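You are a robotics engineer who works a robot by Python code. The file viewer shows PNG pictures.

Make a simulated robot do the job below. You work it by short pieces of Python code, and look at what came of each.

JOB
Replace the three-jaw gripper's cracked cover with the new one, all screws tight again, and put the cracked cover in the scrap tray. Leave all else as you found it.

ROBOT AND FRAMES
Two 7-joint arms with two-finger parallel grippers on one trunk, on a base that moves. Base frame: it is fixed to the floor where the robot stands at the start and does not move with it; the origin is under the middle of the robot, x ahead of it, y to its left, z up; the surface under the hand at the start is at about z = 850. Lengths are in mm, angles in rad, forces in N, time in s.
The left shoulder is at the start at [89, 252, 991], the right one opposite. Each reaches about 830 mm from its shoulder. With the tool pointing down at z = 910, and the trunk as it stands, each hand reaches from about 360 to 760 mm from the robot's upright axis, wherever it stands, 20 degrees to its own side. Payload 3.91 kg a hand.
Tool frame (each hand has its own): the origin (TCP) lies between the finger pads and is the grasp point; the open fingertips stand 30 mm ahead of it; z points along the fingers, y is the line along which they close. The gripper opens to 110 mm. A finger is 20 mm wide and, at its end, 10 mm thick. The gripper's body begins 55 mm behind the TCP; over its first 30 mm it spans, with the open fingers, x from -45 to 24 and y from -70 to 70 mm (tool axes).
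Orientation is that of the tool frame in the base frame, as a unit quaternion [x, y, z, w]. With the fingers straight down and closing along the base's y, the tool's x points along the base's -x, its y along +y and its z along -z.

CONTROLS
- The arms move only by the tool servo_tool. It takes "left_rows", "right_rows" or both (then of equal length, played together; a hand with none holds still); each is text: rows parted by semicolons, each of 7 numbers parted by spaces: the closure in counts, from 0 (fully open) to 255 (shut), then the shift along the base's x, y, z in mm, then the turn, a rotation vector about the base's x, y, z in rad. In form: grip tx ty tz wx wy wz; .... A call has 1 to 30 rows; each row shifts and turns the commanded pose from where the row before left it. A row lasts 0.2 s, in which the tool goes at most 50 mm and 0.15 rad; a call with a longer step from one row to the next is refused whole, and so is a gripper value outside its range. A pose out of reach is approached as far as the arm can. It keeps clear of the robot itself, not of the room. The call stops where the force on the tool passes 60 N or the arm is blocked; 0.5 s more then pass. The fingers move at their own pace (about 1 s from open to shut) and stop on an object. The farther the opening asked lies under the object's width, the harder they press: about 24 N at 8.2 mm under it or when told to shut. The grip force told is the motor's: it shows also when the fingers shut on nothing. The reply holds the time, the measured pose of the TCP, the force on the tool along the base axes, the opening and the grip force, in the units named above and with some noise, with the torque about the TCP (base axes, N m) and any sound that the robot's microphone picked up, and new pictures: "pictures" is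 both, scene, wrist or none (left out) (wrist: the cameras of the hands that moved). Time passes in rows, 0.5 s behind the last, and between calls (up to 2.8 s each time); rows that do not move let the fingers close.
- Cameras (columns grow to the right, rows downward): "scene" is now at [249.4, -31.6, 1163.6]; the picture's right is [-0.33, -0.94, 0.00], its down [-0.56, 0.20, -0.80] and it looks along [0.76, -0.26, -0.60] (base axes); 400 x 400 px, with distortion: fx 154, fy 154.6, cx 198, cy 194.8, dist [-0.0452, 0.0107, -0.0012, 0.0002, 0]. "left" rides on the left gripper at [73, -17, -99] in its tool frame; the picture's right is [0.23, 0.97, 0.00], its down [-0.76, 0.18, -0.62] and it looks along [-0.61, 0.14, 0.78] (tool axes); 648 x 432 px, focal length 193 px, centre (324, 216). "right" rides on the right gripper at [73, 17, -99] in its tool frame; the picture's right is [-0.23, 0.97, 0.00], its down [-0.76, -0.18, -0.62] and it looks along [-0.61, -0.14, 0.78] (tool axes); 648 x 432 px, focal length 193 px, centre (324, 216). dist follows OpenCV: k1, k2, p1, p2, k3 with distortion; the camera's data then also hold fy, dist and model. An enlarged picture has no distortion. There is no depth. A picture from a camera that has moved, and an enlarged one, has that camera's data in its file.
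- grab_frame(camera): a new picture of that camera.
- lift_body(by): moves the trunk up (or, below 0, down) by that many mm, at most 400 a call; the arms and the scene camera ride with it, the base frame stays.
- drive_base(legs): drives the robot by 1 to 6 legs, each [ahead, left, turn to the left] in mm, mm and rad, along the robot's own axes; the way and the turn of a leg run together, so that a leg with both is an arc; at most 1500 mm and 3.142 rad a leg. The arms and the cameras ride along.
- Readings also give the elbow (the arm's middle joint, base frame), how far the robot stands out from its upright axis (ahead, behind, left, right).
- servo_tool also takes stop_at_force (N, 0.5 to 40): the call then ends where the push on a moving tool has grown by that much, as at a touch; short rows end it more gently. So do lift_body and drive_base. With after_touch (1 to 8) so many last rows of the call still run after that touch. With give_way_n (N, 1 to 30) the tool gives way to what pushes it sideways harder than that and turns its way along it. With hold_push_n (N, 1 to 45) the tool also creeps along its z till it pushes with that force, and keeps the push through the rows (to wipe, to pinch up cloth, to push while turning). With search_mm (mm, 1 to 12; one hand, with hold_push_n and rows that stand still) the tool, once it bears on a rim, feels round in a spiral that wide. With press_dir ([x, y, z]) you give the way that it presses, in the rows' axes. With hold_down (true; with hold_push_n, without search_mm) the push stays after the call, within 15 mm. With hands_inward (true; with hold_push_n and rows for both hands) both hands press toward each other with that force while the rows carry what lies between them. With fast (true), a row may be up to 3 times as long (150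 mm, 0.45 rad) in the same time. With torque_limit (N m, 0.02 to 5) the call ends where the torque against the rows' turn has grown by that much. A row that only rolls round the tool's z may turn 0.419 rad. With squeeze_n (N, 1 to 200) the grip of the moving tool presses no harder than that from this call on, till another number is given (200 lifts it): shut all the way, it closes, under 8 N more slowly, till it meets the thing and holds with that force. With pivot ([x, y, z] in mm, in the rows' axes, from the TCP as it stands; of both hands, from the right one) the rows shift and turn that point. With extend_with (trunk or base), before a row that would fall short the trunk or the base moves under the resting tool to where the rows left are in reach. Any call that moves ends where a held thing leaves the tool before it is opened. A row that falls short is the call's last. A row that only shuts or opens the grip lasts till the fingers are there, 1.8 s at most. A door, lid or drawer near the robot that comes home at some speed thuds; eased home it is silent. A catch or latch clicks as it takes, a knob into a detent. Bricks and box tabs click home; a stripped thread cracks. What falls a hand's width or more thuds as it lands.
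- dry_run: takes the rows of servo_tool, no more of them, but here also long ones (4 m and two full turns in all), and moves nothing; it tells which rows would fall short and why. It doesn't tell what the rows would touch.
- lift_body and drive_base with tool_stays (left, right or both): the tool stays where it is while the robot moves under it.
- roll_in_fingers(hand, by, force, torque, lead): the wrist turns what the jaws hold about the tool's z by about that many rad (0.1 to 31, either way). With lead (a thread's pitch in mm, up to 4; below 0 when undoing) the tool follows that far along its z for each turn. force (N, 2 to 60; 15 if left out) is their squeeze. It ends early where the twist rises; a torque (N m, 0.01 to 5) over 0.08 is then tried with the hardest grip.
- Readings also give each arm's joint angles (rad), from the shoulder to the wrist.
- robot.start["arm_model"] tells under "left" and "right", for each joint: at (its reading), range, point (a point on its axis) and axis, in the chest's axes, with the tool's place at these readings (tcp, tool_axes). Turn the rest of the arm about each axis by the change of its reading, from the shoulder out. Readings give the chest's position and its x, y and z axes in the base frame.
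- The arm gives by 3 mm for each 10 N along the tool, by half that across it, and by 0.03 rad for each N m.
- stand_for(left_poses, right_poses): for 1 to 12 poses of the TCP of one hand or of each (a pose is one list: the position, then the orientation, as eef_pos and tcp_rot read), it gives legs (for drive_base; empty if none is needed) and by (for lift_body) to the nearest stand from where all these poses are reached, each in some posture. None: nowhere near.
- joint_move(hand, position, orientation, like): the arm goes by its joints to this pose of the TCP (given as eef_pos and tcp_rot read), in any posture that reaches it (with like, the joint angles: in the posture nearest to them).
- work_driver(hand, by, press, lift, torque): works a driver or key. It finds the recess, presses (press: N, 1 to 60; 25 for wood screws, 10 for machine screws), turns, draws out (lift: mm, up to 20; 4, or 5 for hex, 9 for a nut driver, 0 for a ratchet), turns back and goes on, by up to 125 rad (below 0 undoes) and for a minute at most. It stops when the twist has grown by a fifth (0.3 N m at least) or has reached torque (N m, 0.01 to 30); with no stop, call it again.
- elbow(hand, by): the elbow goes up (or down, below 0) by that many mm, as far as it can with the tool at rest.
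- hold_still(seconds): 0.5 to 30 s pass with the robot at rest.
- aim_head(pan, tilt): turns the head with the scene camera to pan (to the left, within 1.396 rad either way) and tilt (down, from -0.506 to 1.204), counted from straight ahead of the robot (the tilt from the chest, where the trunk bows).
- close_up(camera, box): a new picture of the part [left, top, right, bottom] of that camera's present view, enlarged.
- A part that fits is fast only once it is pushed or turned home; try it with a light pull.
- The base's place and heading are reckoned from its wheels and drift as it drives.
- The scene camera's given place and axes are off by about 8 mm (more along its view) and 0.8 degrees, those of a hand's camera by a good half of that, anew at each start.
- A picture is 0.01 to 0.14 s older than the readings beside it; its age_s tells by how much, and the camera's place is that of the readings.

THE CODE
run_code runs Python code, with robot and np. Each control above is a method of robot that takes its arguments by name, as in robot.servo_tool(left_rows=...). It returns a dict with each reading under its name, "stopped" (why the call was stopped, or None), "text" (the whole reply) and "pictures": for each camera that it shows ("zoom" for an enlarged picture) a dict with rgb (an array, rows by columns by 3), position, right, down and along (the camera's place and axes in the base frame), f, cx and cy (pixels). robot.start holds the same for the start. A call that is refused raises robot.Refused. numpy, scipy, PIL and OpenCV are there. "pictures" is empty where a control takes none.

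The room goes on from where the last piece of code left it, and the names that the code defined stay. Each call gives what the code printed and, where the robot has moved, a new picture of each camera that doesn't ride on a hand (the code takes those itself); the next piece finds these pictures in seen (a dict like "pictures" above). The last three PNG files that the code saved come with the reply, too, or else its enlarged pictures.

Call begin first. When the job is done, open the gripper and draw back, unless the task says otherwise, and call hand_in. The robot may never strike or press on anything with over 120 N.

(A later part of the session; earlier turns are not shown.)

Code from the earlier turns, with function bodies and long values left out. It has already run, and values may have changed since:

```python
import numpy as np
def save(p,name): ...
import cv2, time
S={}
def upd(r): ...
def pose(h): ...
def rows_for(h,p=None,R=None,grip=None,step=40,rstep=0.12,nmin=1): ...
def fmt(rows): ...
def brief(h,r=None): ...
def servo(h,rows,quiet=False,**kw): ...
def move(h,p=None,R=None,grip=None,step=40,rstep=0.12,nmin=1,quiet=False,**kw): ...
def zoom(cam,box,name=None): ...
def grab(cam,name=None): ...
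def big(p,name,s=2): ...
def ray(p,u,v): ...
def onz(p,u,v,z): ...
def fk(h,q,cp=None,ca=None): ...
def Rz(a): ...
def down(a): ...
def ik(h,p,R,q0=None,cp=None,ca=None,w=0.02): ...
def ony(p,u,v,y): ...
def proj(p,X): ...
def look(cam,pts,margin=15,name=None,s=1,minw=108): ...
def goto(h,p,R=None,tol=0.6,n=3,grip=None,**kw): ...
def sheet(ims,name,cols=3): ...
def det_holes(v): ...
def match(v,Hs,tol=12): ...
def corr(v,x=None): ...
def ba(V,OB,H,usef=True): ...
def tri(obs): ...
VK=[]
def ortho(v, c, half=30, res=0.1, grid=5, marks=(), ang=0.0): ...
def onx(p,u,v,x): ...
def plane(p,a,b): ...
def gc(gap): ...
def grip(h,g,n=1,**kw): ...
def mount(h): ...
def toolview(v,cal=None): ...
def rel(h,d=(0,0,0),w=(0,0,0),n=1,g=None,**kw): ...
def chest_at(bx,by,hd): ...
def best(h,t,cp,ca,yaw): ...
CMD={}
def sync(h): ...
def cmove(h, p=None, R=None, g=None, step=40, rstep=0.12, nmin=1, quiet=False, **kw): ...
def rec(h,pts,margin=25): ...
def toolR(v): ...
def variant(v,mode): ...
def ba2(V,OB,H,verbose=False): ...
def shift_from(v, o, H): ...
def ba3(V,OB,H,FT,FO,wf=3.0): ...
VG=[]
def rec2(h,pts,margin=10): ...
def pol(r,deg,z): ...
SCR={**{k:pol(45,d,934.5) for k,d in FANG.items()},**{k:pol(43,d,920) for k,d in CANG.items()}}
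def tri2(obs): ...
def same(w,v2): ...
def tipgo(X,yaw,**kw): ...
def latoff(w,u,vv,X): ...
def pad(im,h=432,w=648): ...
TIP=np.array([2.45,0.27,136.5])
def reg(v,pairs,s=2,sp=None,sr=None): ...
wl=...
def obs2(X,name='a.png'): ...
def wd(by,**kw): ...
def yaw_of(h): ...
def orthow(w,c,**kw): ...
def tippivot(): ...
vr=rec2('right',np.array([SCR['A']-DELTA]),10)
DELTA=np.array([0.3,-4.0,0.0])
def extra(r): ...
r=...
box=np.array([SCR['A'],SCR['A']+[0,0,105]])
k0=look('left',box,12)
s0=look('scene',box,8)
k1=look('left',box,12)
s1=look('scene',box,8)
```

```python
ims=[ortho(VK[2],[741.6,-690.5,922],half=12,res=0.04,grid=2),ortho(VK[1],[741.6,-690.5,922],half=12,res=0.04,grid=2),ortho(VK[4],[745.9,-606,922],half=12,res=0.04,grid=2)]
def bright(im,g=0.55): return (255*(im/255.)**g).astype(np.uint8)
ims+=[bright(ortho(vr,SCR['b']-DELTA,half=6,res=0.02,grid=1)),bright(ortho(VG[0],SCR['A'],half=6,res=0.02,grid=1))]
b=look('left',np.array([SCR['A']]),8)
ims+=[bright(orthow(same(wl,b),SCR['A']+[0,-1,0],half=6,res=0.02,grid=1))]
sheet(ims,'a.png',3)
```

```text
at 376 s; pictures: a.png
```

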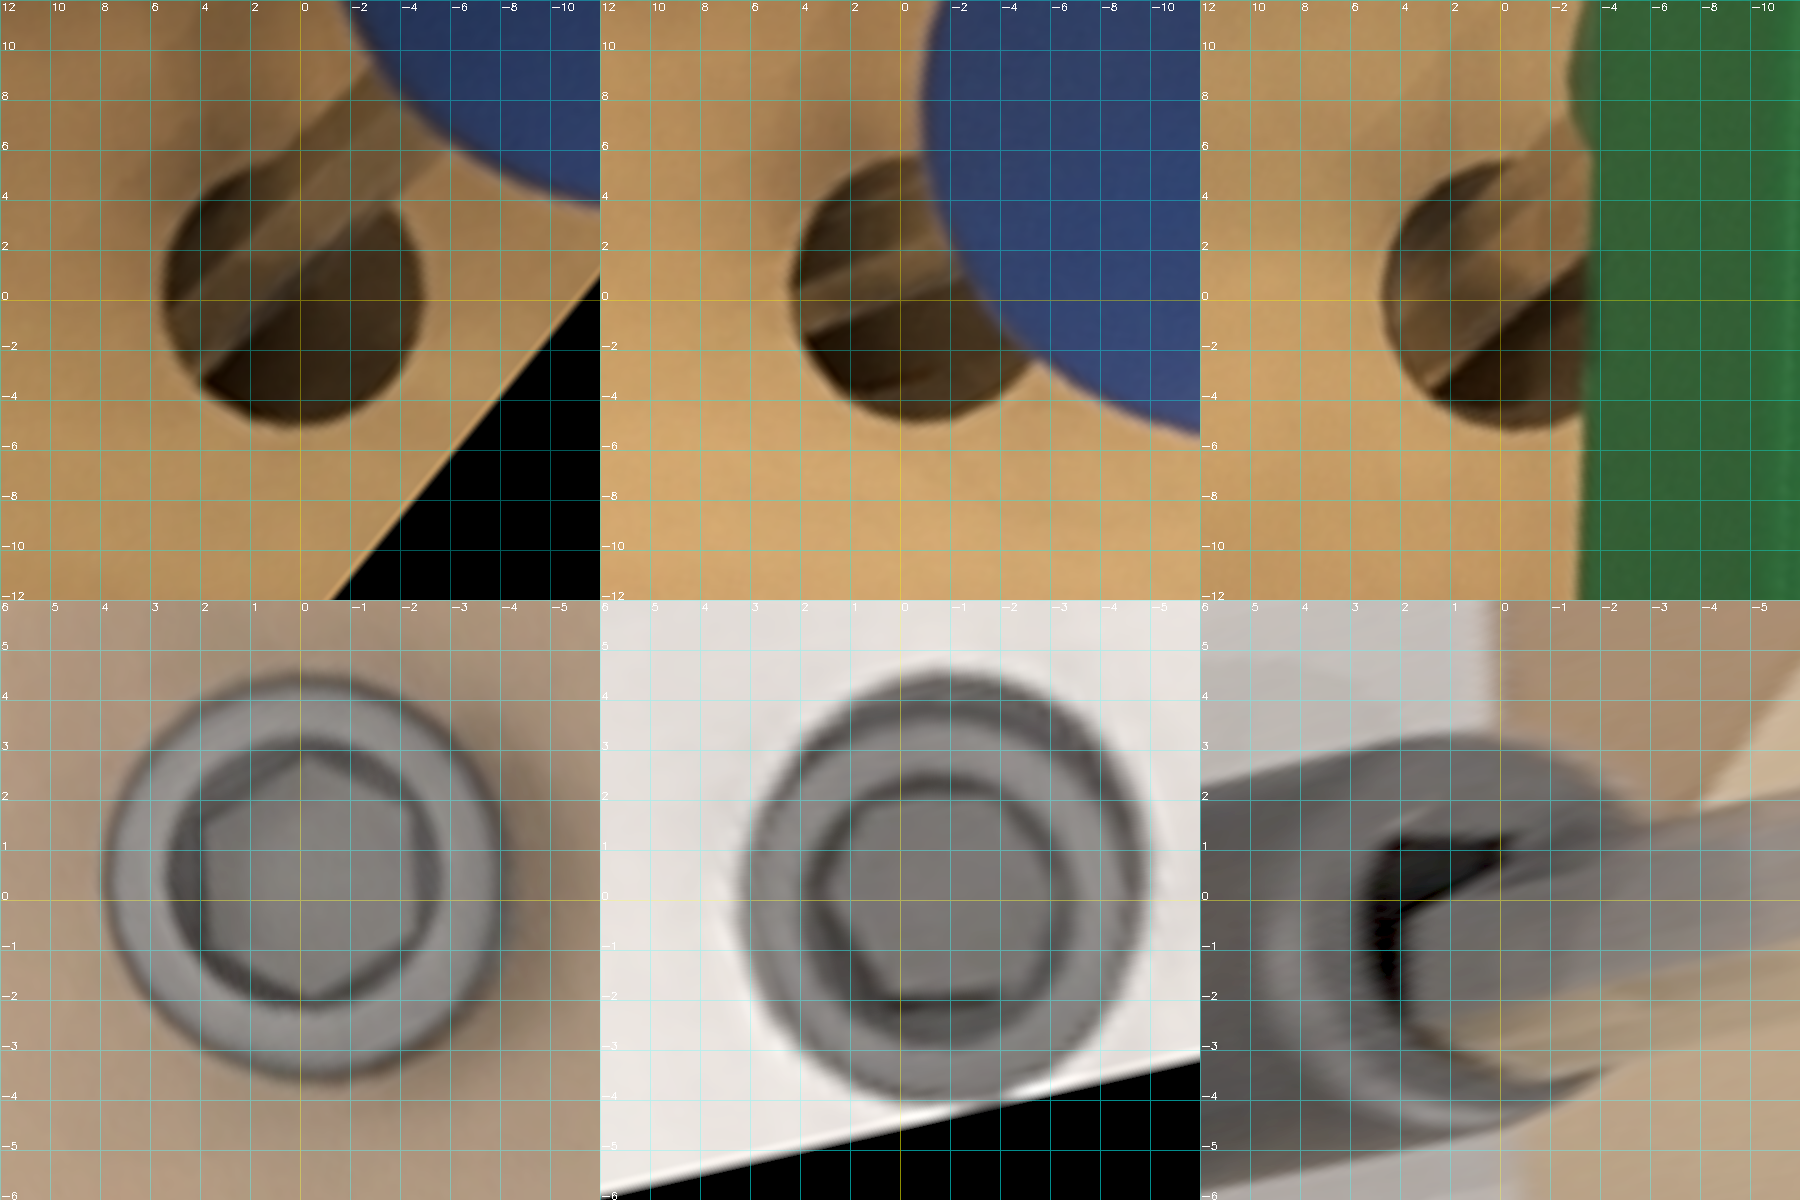

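```python
def zon(w,u,vv,X):
    o,d=ray(w,u,vv); t=((X[:2]-o[:2])@d[:2])/(d[:2]@d[:2]); return (o+t*d)
rel('right',[0,0,6],n=2); upd(robot.hold_still(seconds=0.5))
k2=look('left',box,12)
def crop(im,c,h,s):
    im=cv2.copyMakeBorder(im,200,200,200,200,cv2.BORDER_CONSTANT); x,y=int(c[0])+200,int(c[1])+200
    return cv2.resize(im[y-h:y+h,x-h:x+h],None,fx=s,fy=s,interpolation=cv2.INTER_LANCZOS4)
sheet([crop(k['rgb'],(240,335),50,5) for k in(k0,k1,k2)]+[crop(k['rgb'],(470,70),50,5) for k in(k0,k1,k2)],'a.png',3)
print([ (k['f'],k['cx'],k['cy']) for k in(k0,k1,k2)])
```

```text
right pos [ 459.5 -211.6 1076.8] q [ 0.863 -0.505 -0.016  0.001] F [0.0, -0.3, -0.6] T [0.0, 0.01, 0.01] gap 21.0 gf 24.0 t 377.1 
[(662.2, 1107.4, 222.9), (662.2, 1107.4, 222.9), (662.2, 1107.4, 222.9)]
at 378 s; pictures: scene, a.png
```

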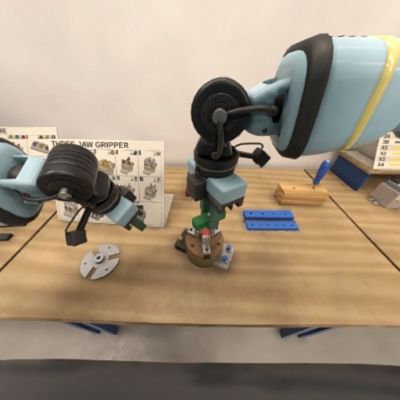

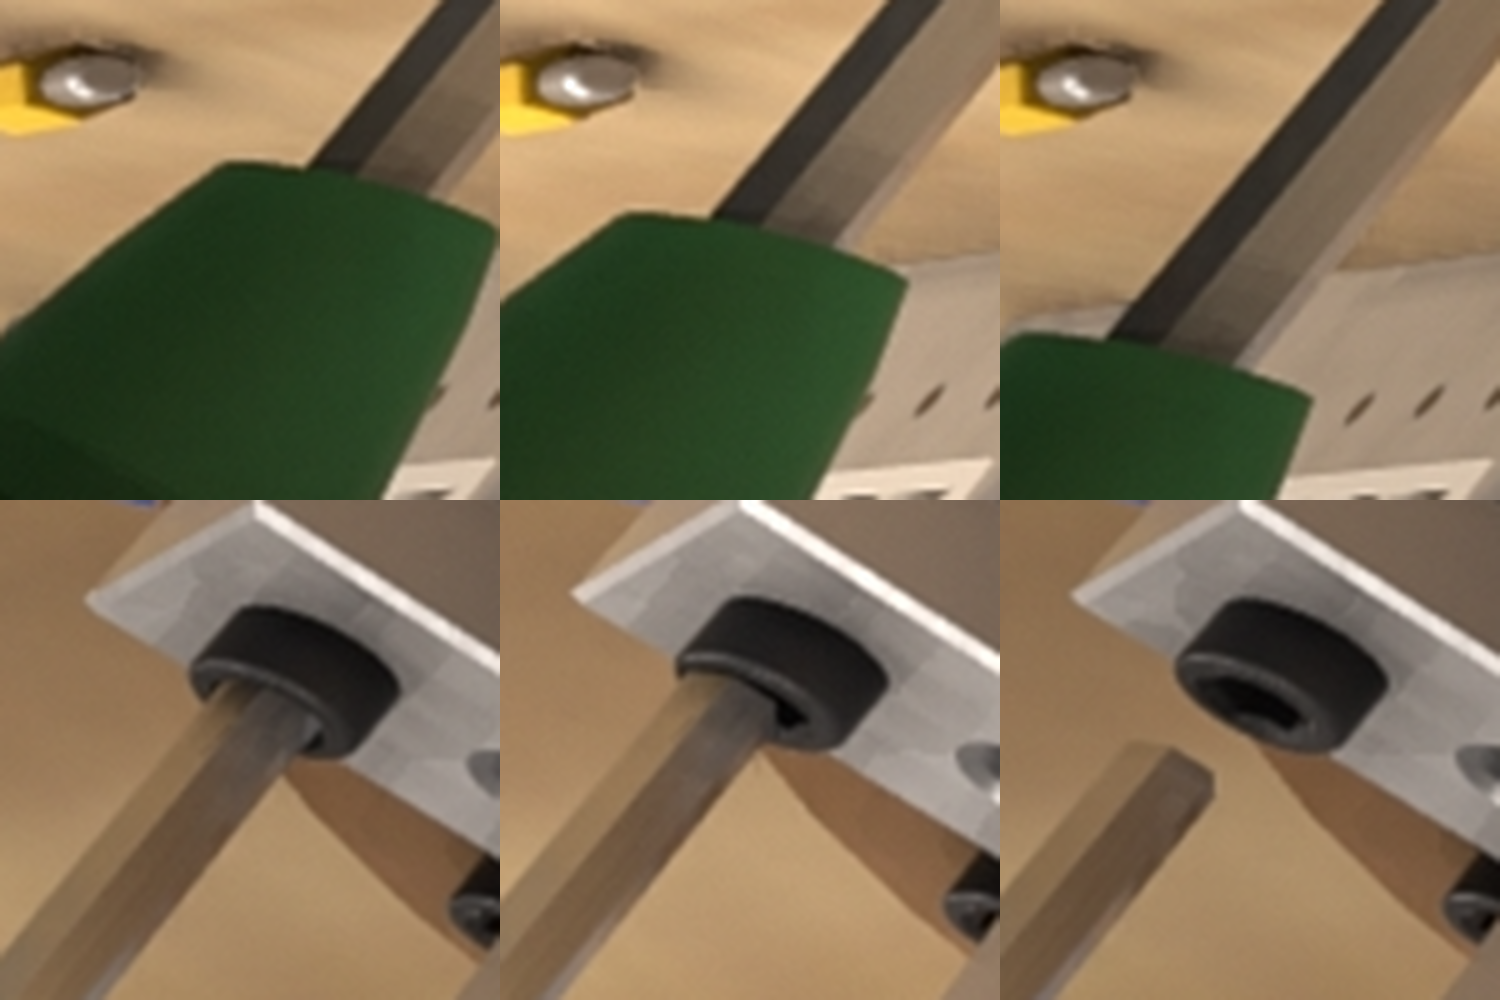

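```python
w=same(wl,k0); Xa=SCR['A']
cz=[zon(w,190+u/5,285+v/5,Xa)[2] for u,v in[((225+497)/2,(163+233)/2),((622+908)/2-500,(213+283)/2),((1015+1312)/2-1000,(335+400)/2)]]
print(np.round(cz,2))
print('tip',zon(w,420+(1173-1000)/5,20+(768-500)/5,Xa),'head top',zon(w,420+(1256-1000)/5,20+(703-500)/5,Xa))
v=grab('right'); z=zoom('right',[270,150,378,222]); big(z,'a.png')
```

```text
[1018.03 1021.04 1026.7 ]
tip [ 457.99277436 -215.78292903  940.75433738] head top [ 458.92302323 -215.5788592   934.63596523]
at 378 s; pictures: a.png
```

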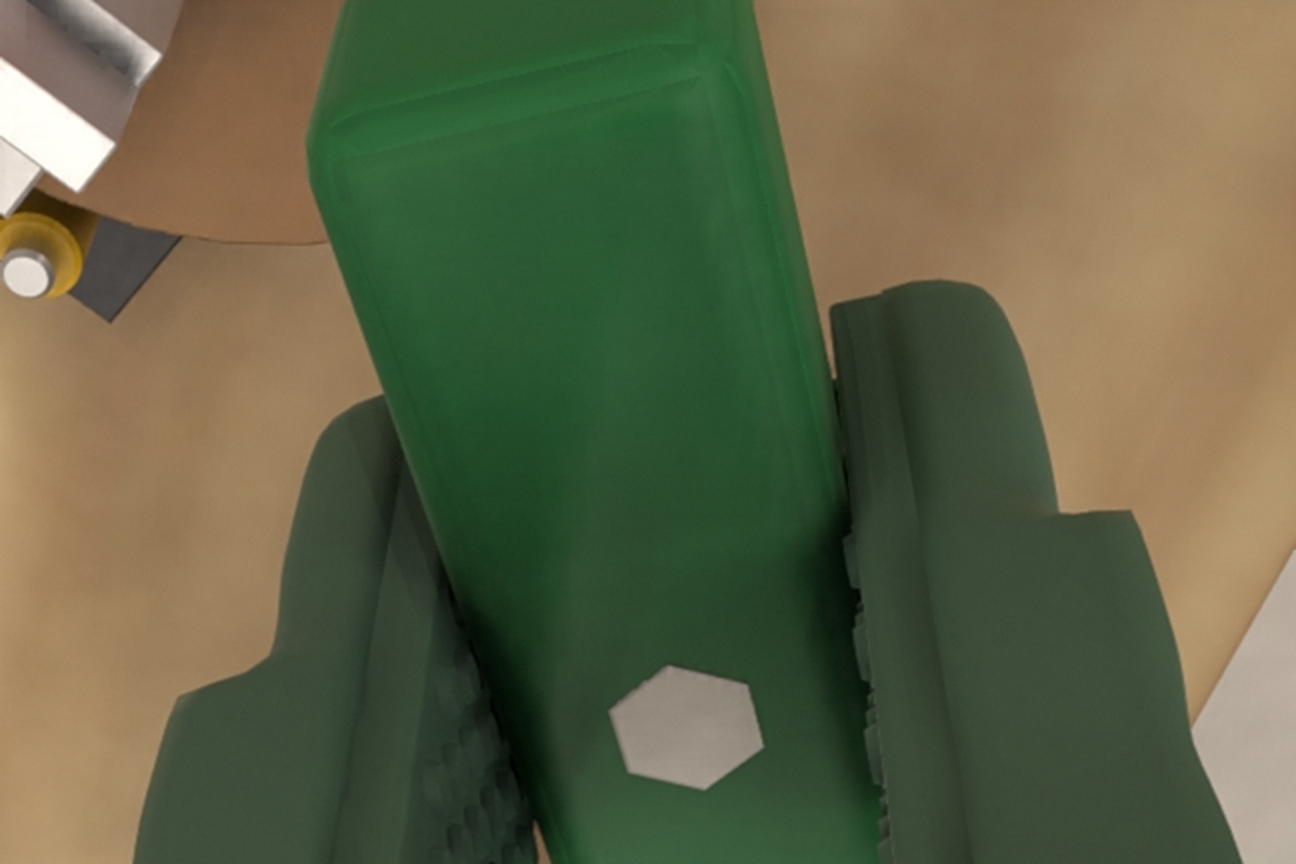

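```python
sync('right'); P,Rm=pose('right')
cmove('right',P+[0,0,40],down(2.09))
cmove('right',None,down(2.09+1.6))
def topview(k,yaw=-0.9,z=1112):
    X=SCR[k]-DELTA
    cmove('right',np.array([X[0],X[1],z])+Rz(yaw).apply([73,-17,0]),down(yaw),quiet=True)
    vr=rec2('right',np.array([X]),10); return vr
def sock(vr,X):
    im=ortho(vr,X,half=6,res=0.025,grid=0).astype(float); g=im.mean(2); c=np.median(g[200:280,200:280])
    return np.clip(im*(110/c),0,255).astype(np.uint8)
vA=topview('A'); vB=topview('B')
sheet([sock(vA,SCR['A']-DELTA),sock(vB,SCR['B']-DELTA),sock(vr,SCR['A']-DELTA),sock(VG[0],SCR['A']),sock(VG[2],SCR['B']),sock(VG[0],SCR['B'])],'a.png',3)
```

```text
right pos [ 458.2 -214.6 1118. ] q [ 0.8645 -0.5027  0.001   0.002 ] F [-0.6, 0.0, -0.7] T [-0.05, -0.03, -0.03] gap 21.0 gf 23.8 t 378.2 
right pos [ 460.9 -210.4 1117.5] q [0.9623 0.2721 0.002  0.    ] F [0.1, -0.1, -1.0] T [0.01, -0.01, -0.01] gap 21.0 gf 23.5 t 381.3
at 386 s; pictures: scene, a.png
```

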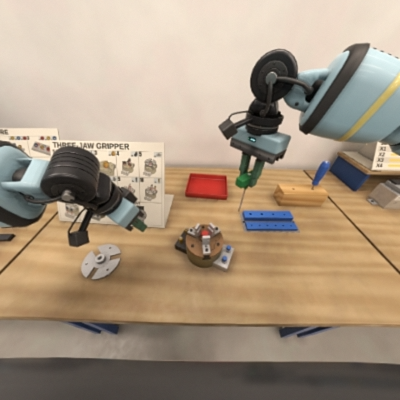

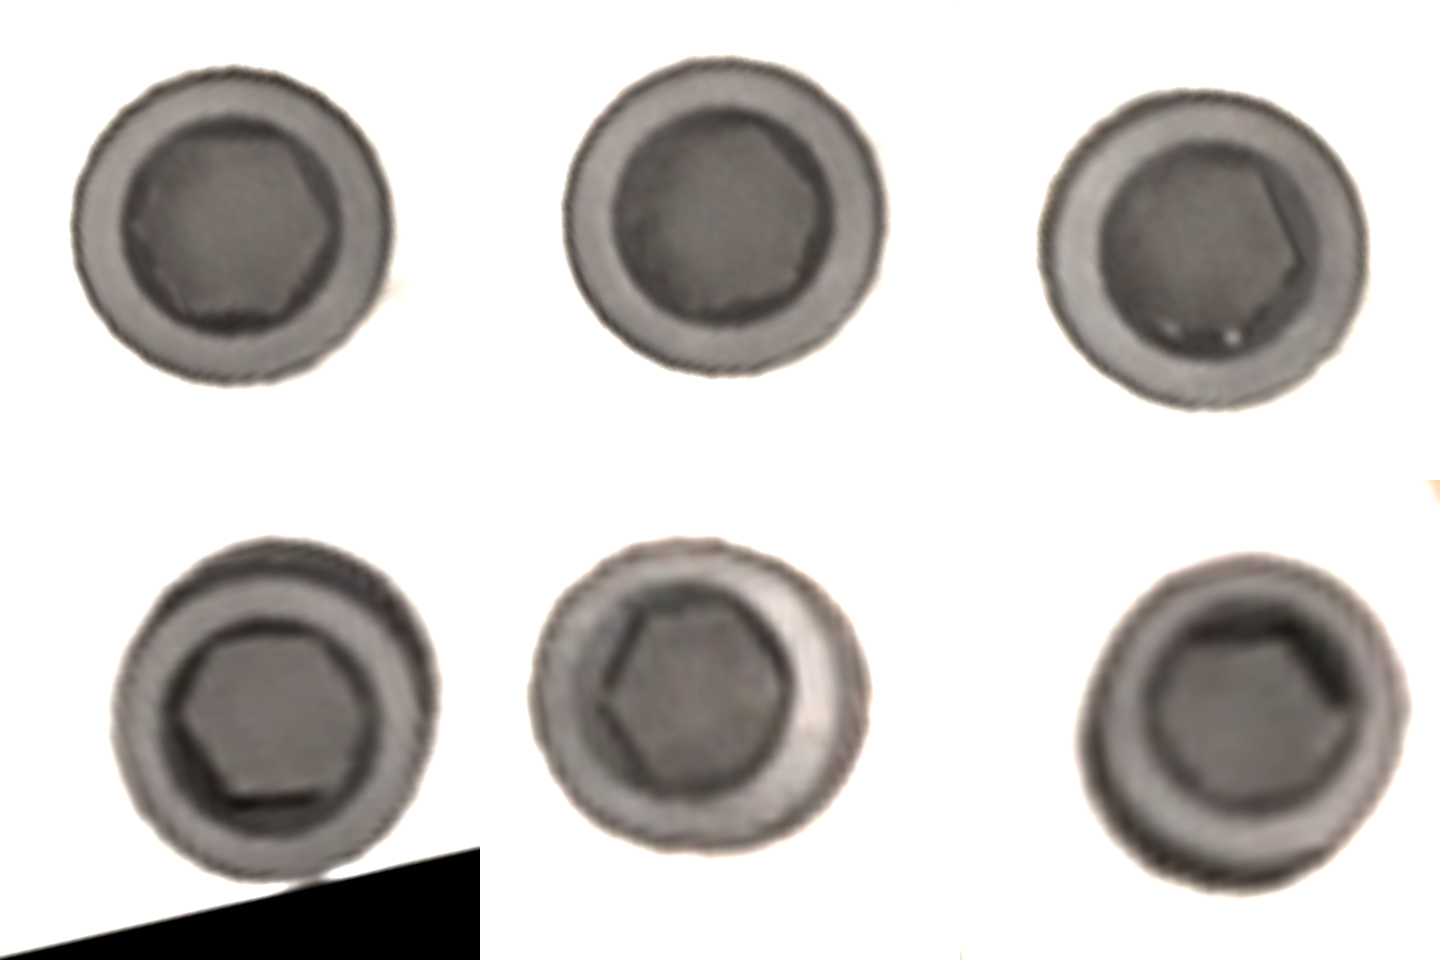

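```python
cmove('right',[500,-230,1120],down(-2.4))
tipgo(SCR['A']-DELTA+[0,0,40],-4.2)
print(S['right_joint angles'])
tipgo(SCR['A']-DELTA+[0,0,3],-4.2,step=12)
upd(robot.hold_still(seconds=0.5))
ims=obs2(SCR['A'],None); b0=look('left',np.array([SCR['A']]),8)
r=rel('right',n=6,hold_push_n=10)
ims+=obs2(SCR['A'],None)
sheet([ims[i] for i in(0,2,1,3)],'a.png',2)
```

```text
right pos [ 499.7 -228.5 1120.3] q [ 0.931  0.365  0.001 -0.002] F [1.0, 0.0, -0.4] T [0.0, 0.0, 0.0] gap 21.0 gf 24.3 t 389.5 
right pos [ 457.2 -208.2 1111.4] q [ 0.8624 -0.5062  0.003   0.001 ] F [0.2, -0.1, 0.2] T [-0.02, 0.03, -0.02] gap 21.0 gf 24.2 t 393.2 
[2.704, 0.253, -1.85, 1.772, -0.946, 1.388, 2.409]
right pos [ 456.8 -208.4 1072.9] q [ 0.8627 -0.5058  0.002   0.    ] F [-0.6, 0.7, -1.3] T [0.0, 0.0, -0.01] gap 21.0 gf 24.1 t 394.5 
right pos [ 457.  -208.  1071.4] q [ 0.8631 -0.505   0.004   0.    ] F [-1.1, -0.6, 9.1] T [-0.06, -0.04, 0.01] gap 21.0 gf 24.3 t 396.3
at 396 s; pictures: scene, a.png
```

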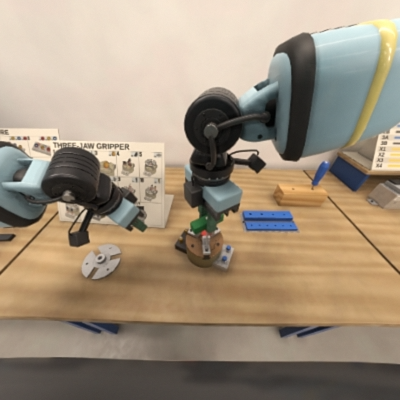

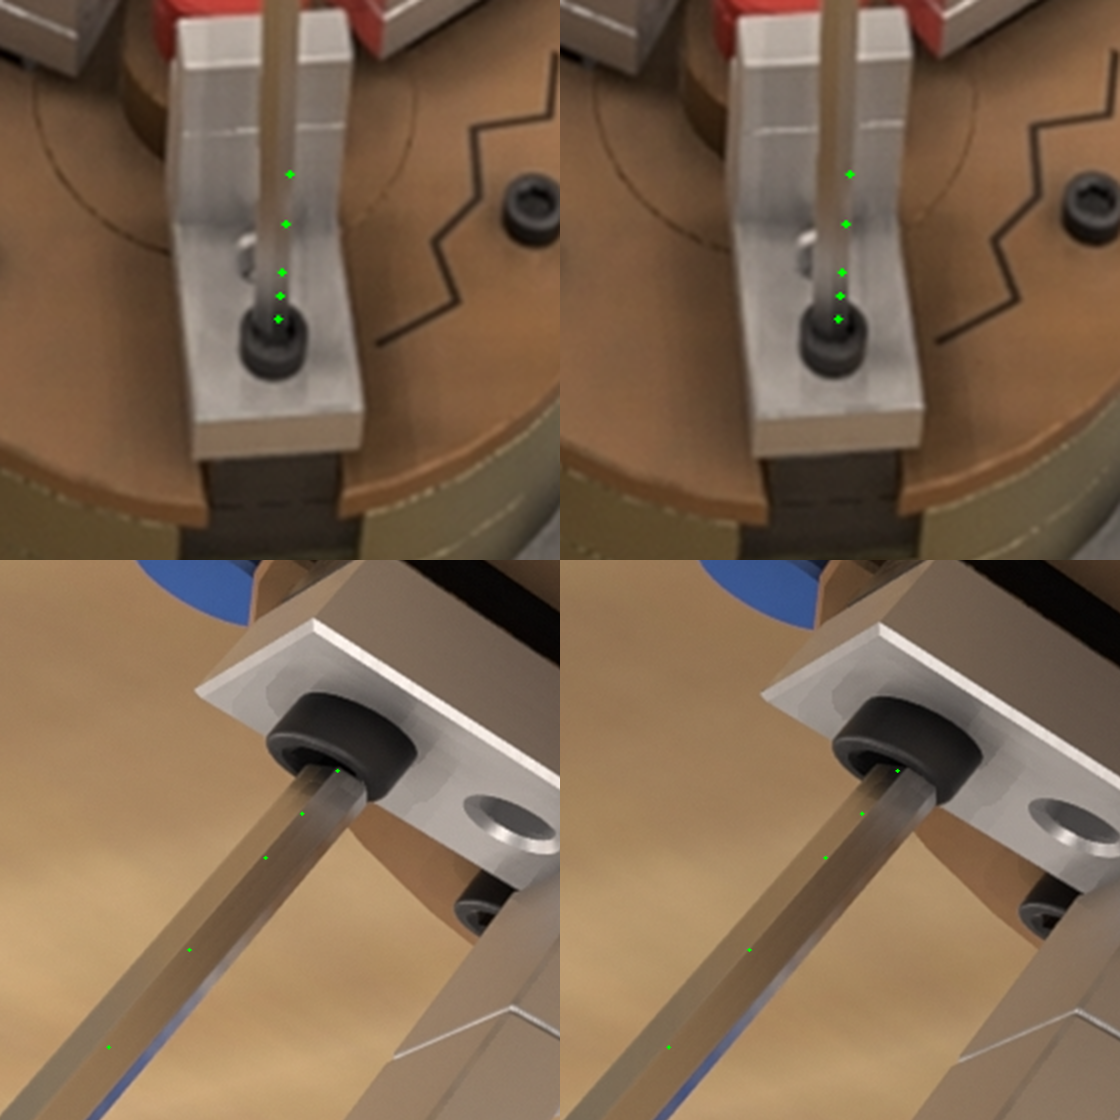

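```python
rel('right',[0,0,4]); rel('right',[-1.4,-0.3,0])
r=rel('right',n=6,hold_push_n=10)
ims=obs2(SCR['A'],None)
for i in range(9):
    r=rel('right',w=[0,0,0.6],n=8,hold_push_n=10,pivot=tippivot(),torque_limit=1.0); print('   ',round(yaw_of('right'),3),extra(r),S['right_joint angles'][6])
    if i==3: ims+=obs2(SCR['A'],None)
    if r['stopped'] or S['right_joint angles'][6]<-2.2: break
ims+=obs2(SCR['A'],None)
sheet([ims[i] for i in(0,2,4,1,3,5)],'a.png',3)
```

```text
right pos [ 457.2 -207.9 1071.5] q [ 0.8631 -0.505   0.004   0.    ] F [-0.4, -0.6, 0.8] T [0.01, 0.02, 0.03] gap 21.0 gf 24.2 t 396.7 
right pos [ 455.7 -209.7 1071.5] q [ 0.8631 -0.505   0.003   0.    ] F [0.2, 0.7, 0.0] T [0.03, 0.01, -0.02] gap 21.0 gf 23.9 t 397.4 
right pos [ 455.4 -208.9 1067.9] q [ 0.8626 -0.5058  0.005   0.    ] F [0.2, -1.1, 8.8] T [-0.13, -0.01, 0.01] gap 21.0 gf 23.8 t 398.7 
right pos [ 454.1 -211.  1067.6] q [ 0.9737 -0.2279  0.004  -0.001 ] F [0.4, -2.1, 9.6] T [-0.11, -0.06, -0.03] gap 21.0 gf 24.3 t 400.7 
    2.682 {} 1.906
right pos [ 454.5 -212.9 1069.8] q [ 0.9975  0.071   0.002  -0.003 ] F [-0.4, 0.5, 8.7] T [0.07, 0.0, -0.01] gap 21.0 gf 24.1 t 402.8 
    -2.999 {} 1.335
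right pos [ 454.5 -212.6 1068.4] q [0.9326 0.3609 0.004  0.001 ] F [0.1, -0.8, 8.7] T [-0.08, -0.02, -0.02] gap 21.0 gf 24.0 t 404.8 
    -2.403 {} 0.766
right pos [ 458.1 -214.4 1069.6] q [ 0.7825  0.6226 -0.001  -0.002 ] F [-0.7, 0.2, 9.9] T [-0.09, -0.01, -0.01] gap 21.0 gf 24.2 t 406.8 
    -1.797 {} 0.168
right pos [ 459.  -215.5 1069.1] q [0.5639 0.8258 0.003  0.    ] F [0.8, 0.1, 8.6] T [-0.02, -0.1, -0.01] gap 21.0 gf 23.9 t 409.0 
    -1.198 {} -0.417
right pos [ 459.5 -214.4 1069.3] q [0.2949 0.9555 0.004  0.001 ] F [0.7, 0.1, 7.9] T [0.15, -0.13, -0.01] gap 21.0 gf 23.9 t 411.0 
    -0.599 {} -1.004
right pos [ 462.5 -212.6 1068.5] q [-0.001  1.     0.001 -0.001] F [0.5, 1.3, 10.9] T [0.12, 0.01, 0.03] gap 21.0 gf 23.8 t 413.1 
    0.002 {} -1.602
right pos [ 462.2 -210.7 1068.4] q [-0.2979  0.9546  0.004  -0.002 ] F [-0.3, 2.2, 9.6] T [0.18, 0.03, -0.02] gap 21.0 gf 23.4 t 415.1 
    0.605 {} -2.194
right pos [ 461.4 -209.9 1068.3] q [-0.5669  0.8238  0.003  -0.002 ] F [-0.1, 0.3, 8.7] T [0.08, 0.22, -0.05] gap 21.0 gf 24.2 t 417.1 
    1.205 {} -2.784
at 417 s; pictures: scene, a.png
```

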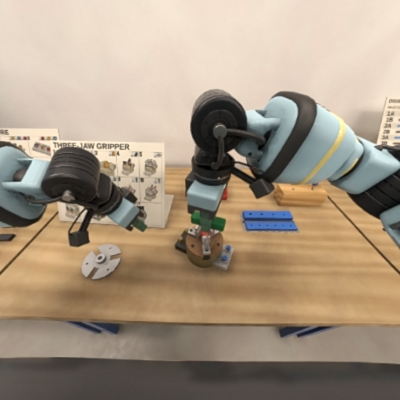

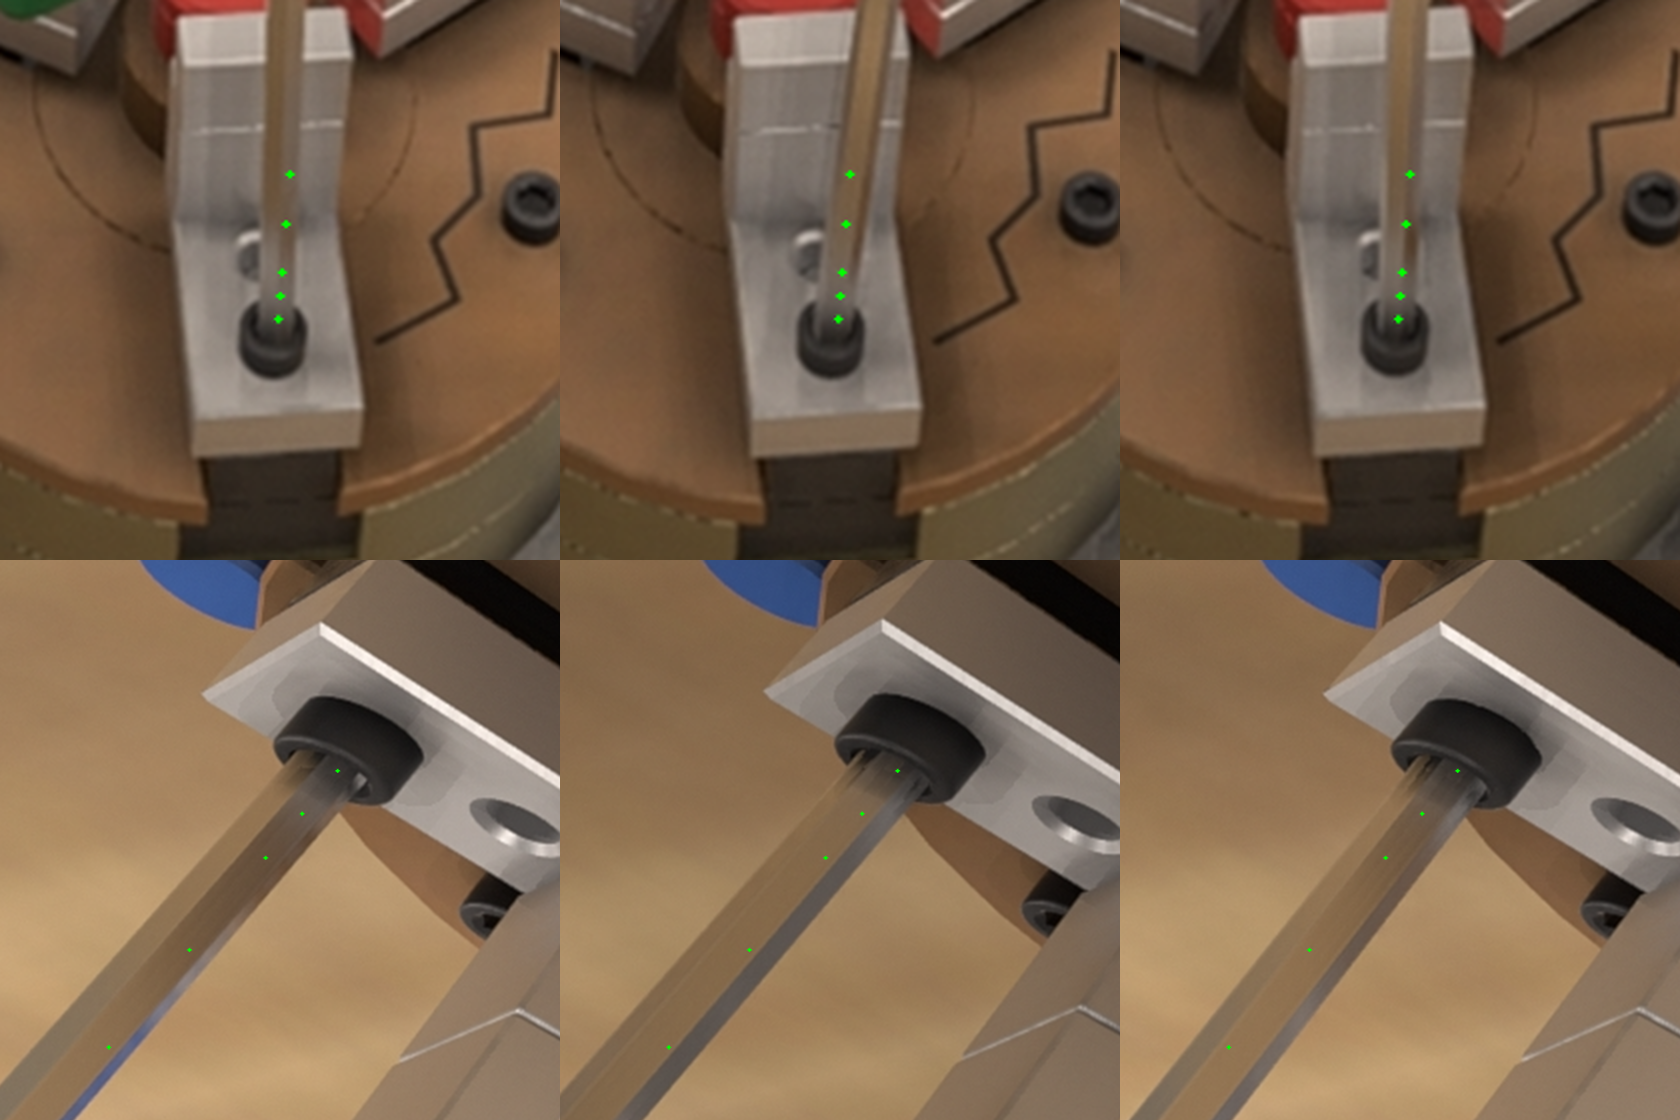

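```python
KLOG=[]
def klog():
    P,Rm=pose('right'); KLOG.append((P,Rm,np.array(S['right_wrist_force']),np.array(S['right_ft_torque']))); return KLOG[-1]
def tipnow(): P,Rm=pose('right'); return P+Rm.apply(TIP)
K={'yaw':1.205}
def turn(dyaw,wob=0,press=None,per=0.14,chunk=10,log=True,ph=0,**kw):
    # turn about the tip; wob = radius of a small circle that the tip is led round
    n=int(np.ceil(abs(dyaw)/per)); ys=K['yaw']+np.linspace(0,dyaw,n+1)
    pts_=np.array([-(down(y).apply(TIP)) for y in ys]); pts_[:,2]=0
    if wob:
        s=np.linspace(0,1,n+1); rr=wob*np.sin(np.pi*s)**0.7*1.0; rr[-1]=0
        pts_[:,0]+=rr*np.cos(ph+s*4*np.pi); pts_[:,1]+=rr*np.sin(ph+s*4*np.pi)
    rows=[[255,*(pts_[i+1]-pts_[i]),0,0,dyaw/n] for i in range(n)]
    if press: kw['hold_push_n']=press
    for i in range(0,n,chunk):
        r=servo('right',rows[i:i+chunk],quiet=True,**kw); e=extra(r)
        if e: print('   ',e)
        if log: klog()
        if r['stopped'] or any('reach' in k for k in r):
            y=yaw_of('right'); K['yaw']=y+2*np.pi*round((ys[i]-y)/(2*np.pi)); return r
    K['yaw']=ys[-1]; return r
def fit_tip(L):
    A=[];b=[]
    for P,Rm,F,T in L:
        M=Rm.as_matrix()
        for i in(0,1): A.append([M[i,0],M[i,1],-(i==0),-(i==1)]); b.append(-P[i]-M[i,2]*TIP[2])
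    x=np.linalg.lstsq(np.array(A,float),np.array(b),rcond=None)[0]; return x,np.std(np.array(A,float)@x-b)
def stroke(d,press=8,wob=1.3,lift=7):
    # d>0 undoes
    rel('right',[0,0,lift],n=2,quiet=True)
    turn(-d,chunk=30,log=False)
    rel('right',[0,0,-(lift-5)],quiet=True)
    rel('right',n=4,hold_push_n=press,quiet=True); z0=tipnow()[2]
    n0=len(KLOG)
    r=turn(d*0.45,wob=wob,press=press,chunk=9,torque_limit=0.5)
    if not r['stopped']: r=turn(d*0.55,press=press,chunk=7,torque_limit=0.5)
    L=KLOG[n0:]; Z=np.array([l[0][2]-TIP[2] for l in L]); Fm=np.mean([l[2] for l in L[2:] or L],0)
    print('z0 %.1f z'%z0,Z.round(1),'mean %.2f'%Z[1:].mean(),'F',Fm.round(1),'Tz',np.round([l[3][2] for l in L],2),r['stopped'])
    return r,L
ST=5*np.pi/3
for i in range(2): r,L=stroke(ST)
print(fit_tip(KLOG),S['right_joint angles'][6])
obs2(SCR['A']);
```

```text
z0 934.7 z [933.6 935.8 936.3 932.7 933.4] mean 934.55 F [-1.   0.6  4.4] Tz [ 0.    0.03 -0.03  0.02 -0.02] None
z0 935.4 z [936.5 935.9 936.8 933.3 933.7] mean 934.92 F [0.1 0.6 6.2] Tz [ 0.    0.    0.03 -0.01  0.  ] None
(array([   2.01924677,    0.74909619,  458.96941347, -210.65066547]), np.float64(0.5902703876542735)) -2.786
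at 459 s; pictures: scene, a.png
```

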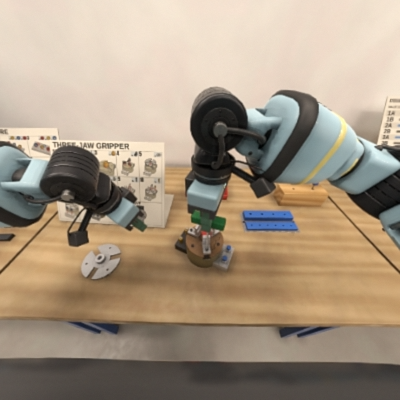

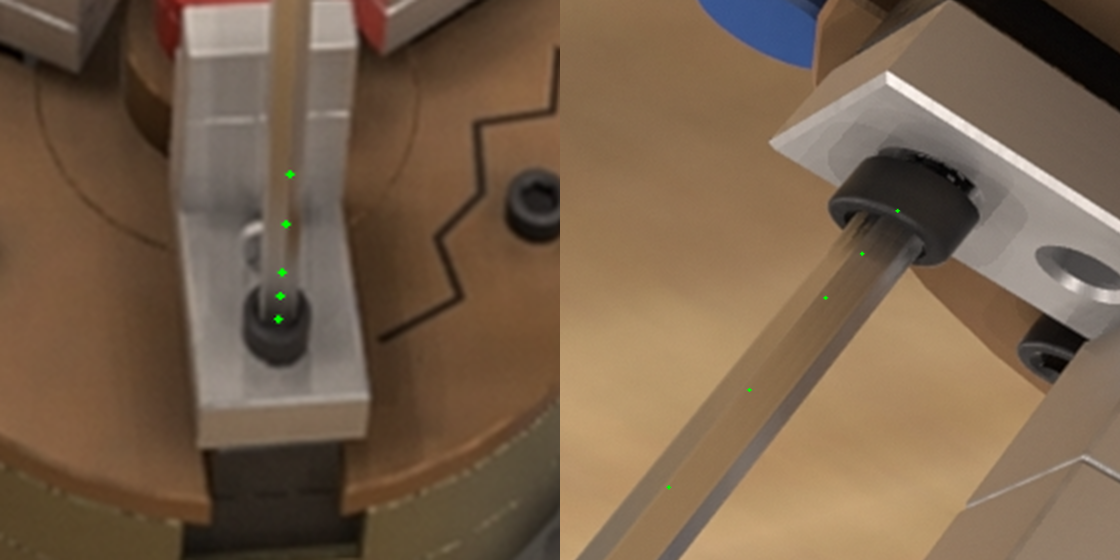

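```python
for P,Rm,F,T in KLOG: print((P+Rm.apply(TIP)).round(1),F,T)
KLOG.clear()
r,L=stroke(ST,wob=0)
for P,Rm,F,T in KLOG: print((P+Rm.apply(TIP)).round(1),F,T)
obs2(SCR['A']);
```

```text
[ 458.8 -210.4  933.6] [-1.8 -1.   9.1] [-0.1   0.25  0.  ]
[ 458.6 -210.3  935.8] [-1.4  0.3  8.5] [0.09 0.15 0.03]
[ 457.  -210.9  936.3] [-1.7  0.6  6.4] [ 0.04  0.18 -0.03]
[ 459.5 -211.2  932.7] [-1.4  0.7 -0.2] [0.09 0.1  0.02]
[ 458.3 -210.4  933.4] [0.2 0.5 7. ] [ 0.09  0.14 -0.02]
[ 459.9 -209.4  936.5] [-1.   0.2  8.1] [0.04 0.06 0.  ]
[ 459.4 -210.7  935.9] [-0.6  1.7  6. ] [0.19 0.08 0.  ]
[ 458.  -210.3  936.8] [-1.3  0.   6.2] [0.08 0.06 0.03]
[ 459.1 -211.6  933.3] [1.2 0.9 6.4] [ 0.18 -0.02 -0.01]
[ 459.6 -211.6  933.7] [0.4 1.  5.9] [0.12 0.01 0.  ]
z0 937.5 z [936.5 936.6 936.6 938.1 936.1] mean 936.85 F [-1.3 -0.3  7.6] Tz [ 0.   -0.04 -0.01  0.   -0.01] None
[ 460.2 -210.9  936.5] [0.9 0.4 7.1] [0.22 0.01 0.  ]
[ 458.8 -210.1  936.6] [-0.3  0.4  9.2] [ 0.12 -0.02 -0.04]
[ 458.1 -210.8  936.6] [-1.   0.2  8.4] [ 0.19  0.1  -0.01]
[ 457.9 -212.8  938.1] [-1.5  0.8  6.9] [0.02 0.21 0.  ]
[ 458.9 -211.9  936.1] [-1.3 -1.9  7.4] [-0.14  0.15 -0.01]
at 479 s; pictures: scene, a.png
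```

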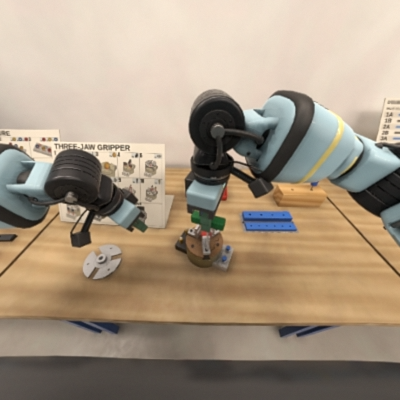

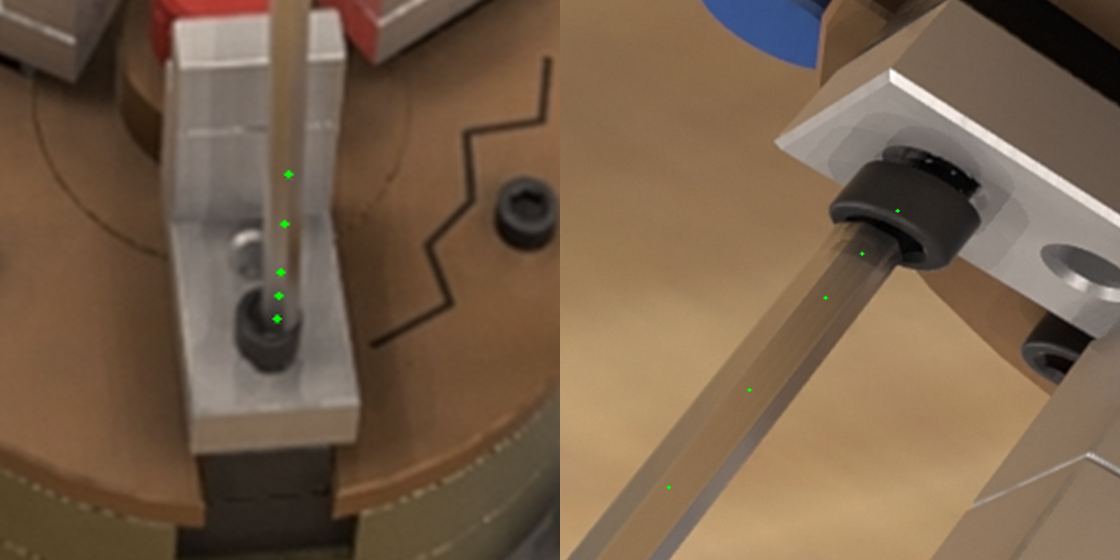

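```python
TIP=np.array([2.3,0.5,136.5])
DELTA=SCR['A']-np.array([459.1,-211.2,934.5]); print(DELTA)
def kgo(X,dz,yaw=None,**kw):
    yaw=K['yaw'] if yaw is None else yaw
    if abs(yaw-K['yaw'])>2.5:
        ym=(yaw+K['yaw'])/2; P=CMD['right'][0]; cmove('right',P,down(ym),quiet=True)
    K['yaw']=yaw; return tipgo(X-DELTA+[0,0,dz],yaw,**kw)
def kup():
    rel('right',[0,0,12],n=3,quiet=True); sync('right'); P=CMD['right'][0].copy(); P[2]=1118
    cmove('right',P,down(K['yaw']),quiet=True)
kup()
kgo(SCR['C'],47,-3.0)
kgo(SCR['C'],3,step=12); print(S['right_joint angles'])
upd(robot.hold_still(seconds=0.5))
obs2(SCR['C']);
```

```text
[ 0.59379718 -4.20395387  0.        ]
right pos [ 521.6 -169.4 1119.9] q [ 0.9974  0.072  -0.001   0.002 ] F [0.0, -0.1, -0.8] T [0.01, -0.01, 0.03] gap 21.0 gf 23.6 t 489.1 
right pos [ 522.9 -170.1 1072.9] q [ 0.9973  0.073  -0.002   0.001 ] F [-0.4, 0.3, -0.7] T [-0.01, 0.01, 0.01] gap 21.0 gf 24.0 t 490.3 
[2.648, 0.061, -2.005, 1.48, -0.894, 1.314, 1.023]
at 491 s; pictures: scene, a.png
```

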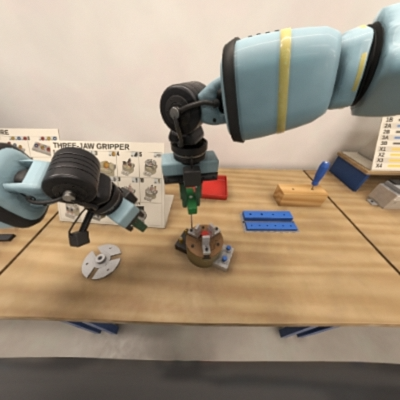

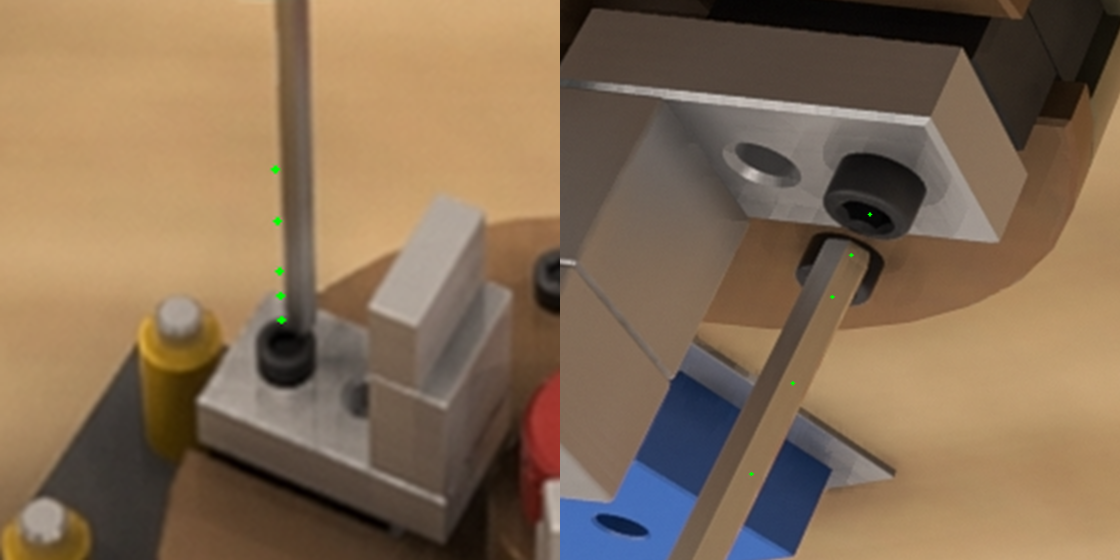

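```python
rel('right',[-0.1,1.9,0]); upd(robot.hold_still(seconds=0.5))
ims=obs2(SCR['C'],None)
rel('right',n=6,hold_push_n=8); print(tipnow().round(1))
ims+=obs2(SCR['C'],None)
KLOG.clear()
for i in range(20):
    r=turn(0.08,press=8,per=0.04,torque_limit=1.0); P,Rm,F,T=KLOG[-1]
    print(round(K['yaw'],2),round(yaw_of('right'),3),tipnow().round(1),F,T,S['right_finger_gap'],r['stopped'])
    if r['stopped']: break
ims+=obs2(SCR['C'],None)
sheet([ims[i] for i in(0,2,4,1,3,5)],'a.png',3)
```

```text
right pos [ 521.9 -168.4 1074.7] q [ 0.9973  0.073  -0.002   0.002 ] F [0.2, 0.0, -2.2] T [0.03, -0.01, 0.01] gap 21.0 gf 24.1 t 491.3 
right pos [ 522.9 -167.8 1071.4] q [ 0.9974  0.072  -0.001   0.002 ] F [-0.5, -0.4, 6.0] T [-0.04, -0.01, -0.02] gap 21.0 gf 24.1 t 493.2 
[ 525.  -168.5  934.9]
-2.92 -2.917 [ 525.4 -168.3  934.9] [-0.9 -1.1  6.5] [-0.06  0.07 -0.02] 21.0 None
-2.84 -2.841 [ 525.4 -168.3  934.9] [-0.3 -0.6  7.9] [-0.05 -0.02  0.  ] 21.0 None
-2.76 -2.757 [ 524.4 -168.5  934.6] [-0.4 -0.3  5.8] [-0.01  0.03 -0.04] 21.0 None
-2.68 -2.679 [ 525.  -167.3  934.2] [-0.2 -0.9  6.4] [-0.06  0.01 -0.05] 21.0 None
-2.6 -2.605 [ 524.9 -168.3  934.4] [-0.2 -0.3  6.4] [-0.02  0.01 -0.02] 21.0 None
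-2.52 -2.52 [ 524.2 -168.2  935. ] [-0.3  0.   6.1] [-0.05  0.03 -0.01] 21.0 None
-2.44 -2.437 [ 525.6 -168.5  935.2] [-1.  -1.6  6.9] [-0.03  0.05 -0.01] 21.0 None
-2.36 -2.359 [ 524.9 -168.2  936.1] [-0.1 -1.2  7.7] [-0.05  0.04  0.  ] 21.0 None
-2.28 -2.279 [ 525.3 -168.7  936.1] [-0.2 -0.8  7.2] [-0.07  0.01  0.01] 21.0 None
-2.2 -2.196 [ 524.8 -168.7  933.5] [-0.8 -1.1  6.3] [-0.06  0.04 -0.03] 21.0 None
-2.12 -2.118 [ 524.8 -168.1  934.8] [ 0.2 -0.8  7.3] [-0.06  0.   -0.01] 21.0 None
-2.04 -2.041 [ 524.9 -168.   934.8] [ 0.4 -0.7  6.6] [-0.04  0.01 -0.01] 21.0 None
-1.96 -1.962 [ 525.  -167.8  934.9] [-0.3 -0.3  6.2] [-0.05  0.   -0.01] 21.0 None
-1.88 -1.885 [ 524.6 -168.3  934.6] [ 0.4 -0.6  8.2] [-0.09  0.04  0.02] 21.0 None
-1.8 -1.793 [ 524.7 -168.4  934.9] [-0.4 -0.2  8.7] [-0.1   0.07 -0.01] 21.0 None
-1.72 -1.721 [ 524.6 -168.1  935. ] [ 0.2 -1.4  7.3] [-0.05  0.02  0.01] 21.0 None
-1.64 -1.639 [ 523.  -166.9  930.8] [-1.5  0.   0.4] [0.04 0.11 0.01] 21.0 None
-1.56 -1.559 [ 524.5 -167.   932.5] [-1.3  0.4  6.9] [0.13 0.15 0.01] 21.0 None
-1.48 -1.479 [ 525.  -168.   931.9] [-2.3 -0.4  6.5] [ 0.01  0.24 -0.02] 21.0 None
-1.4 -1.395 [ 523.  -167.6  932.2] [-2.1  0.4  7. ] [0.04 0.27 0.03] 21.0 None
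at 509 s; pictures: scene, a.png
```

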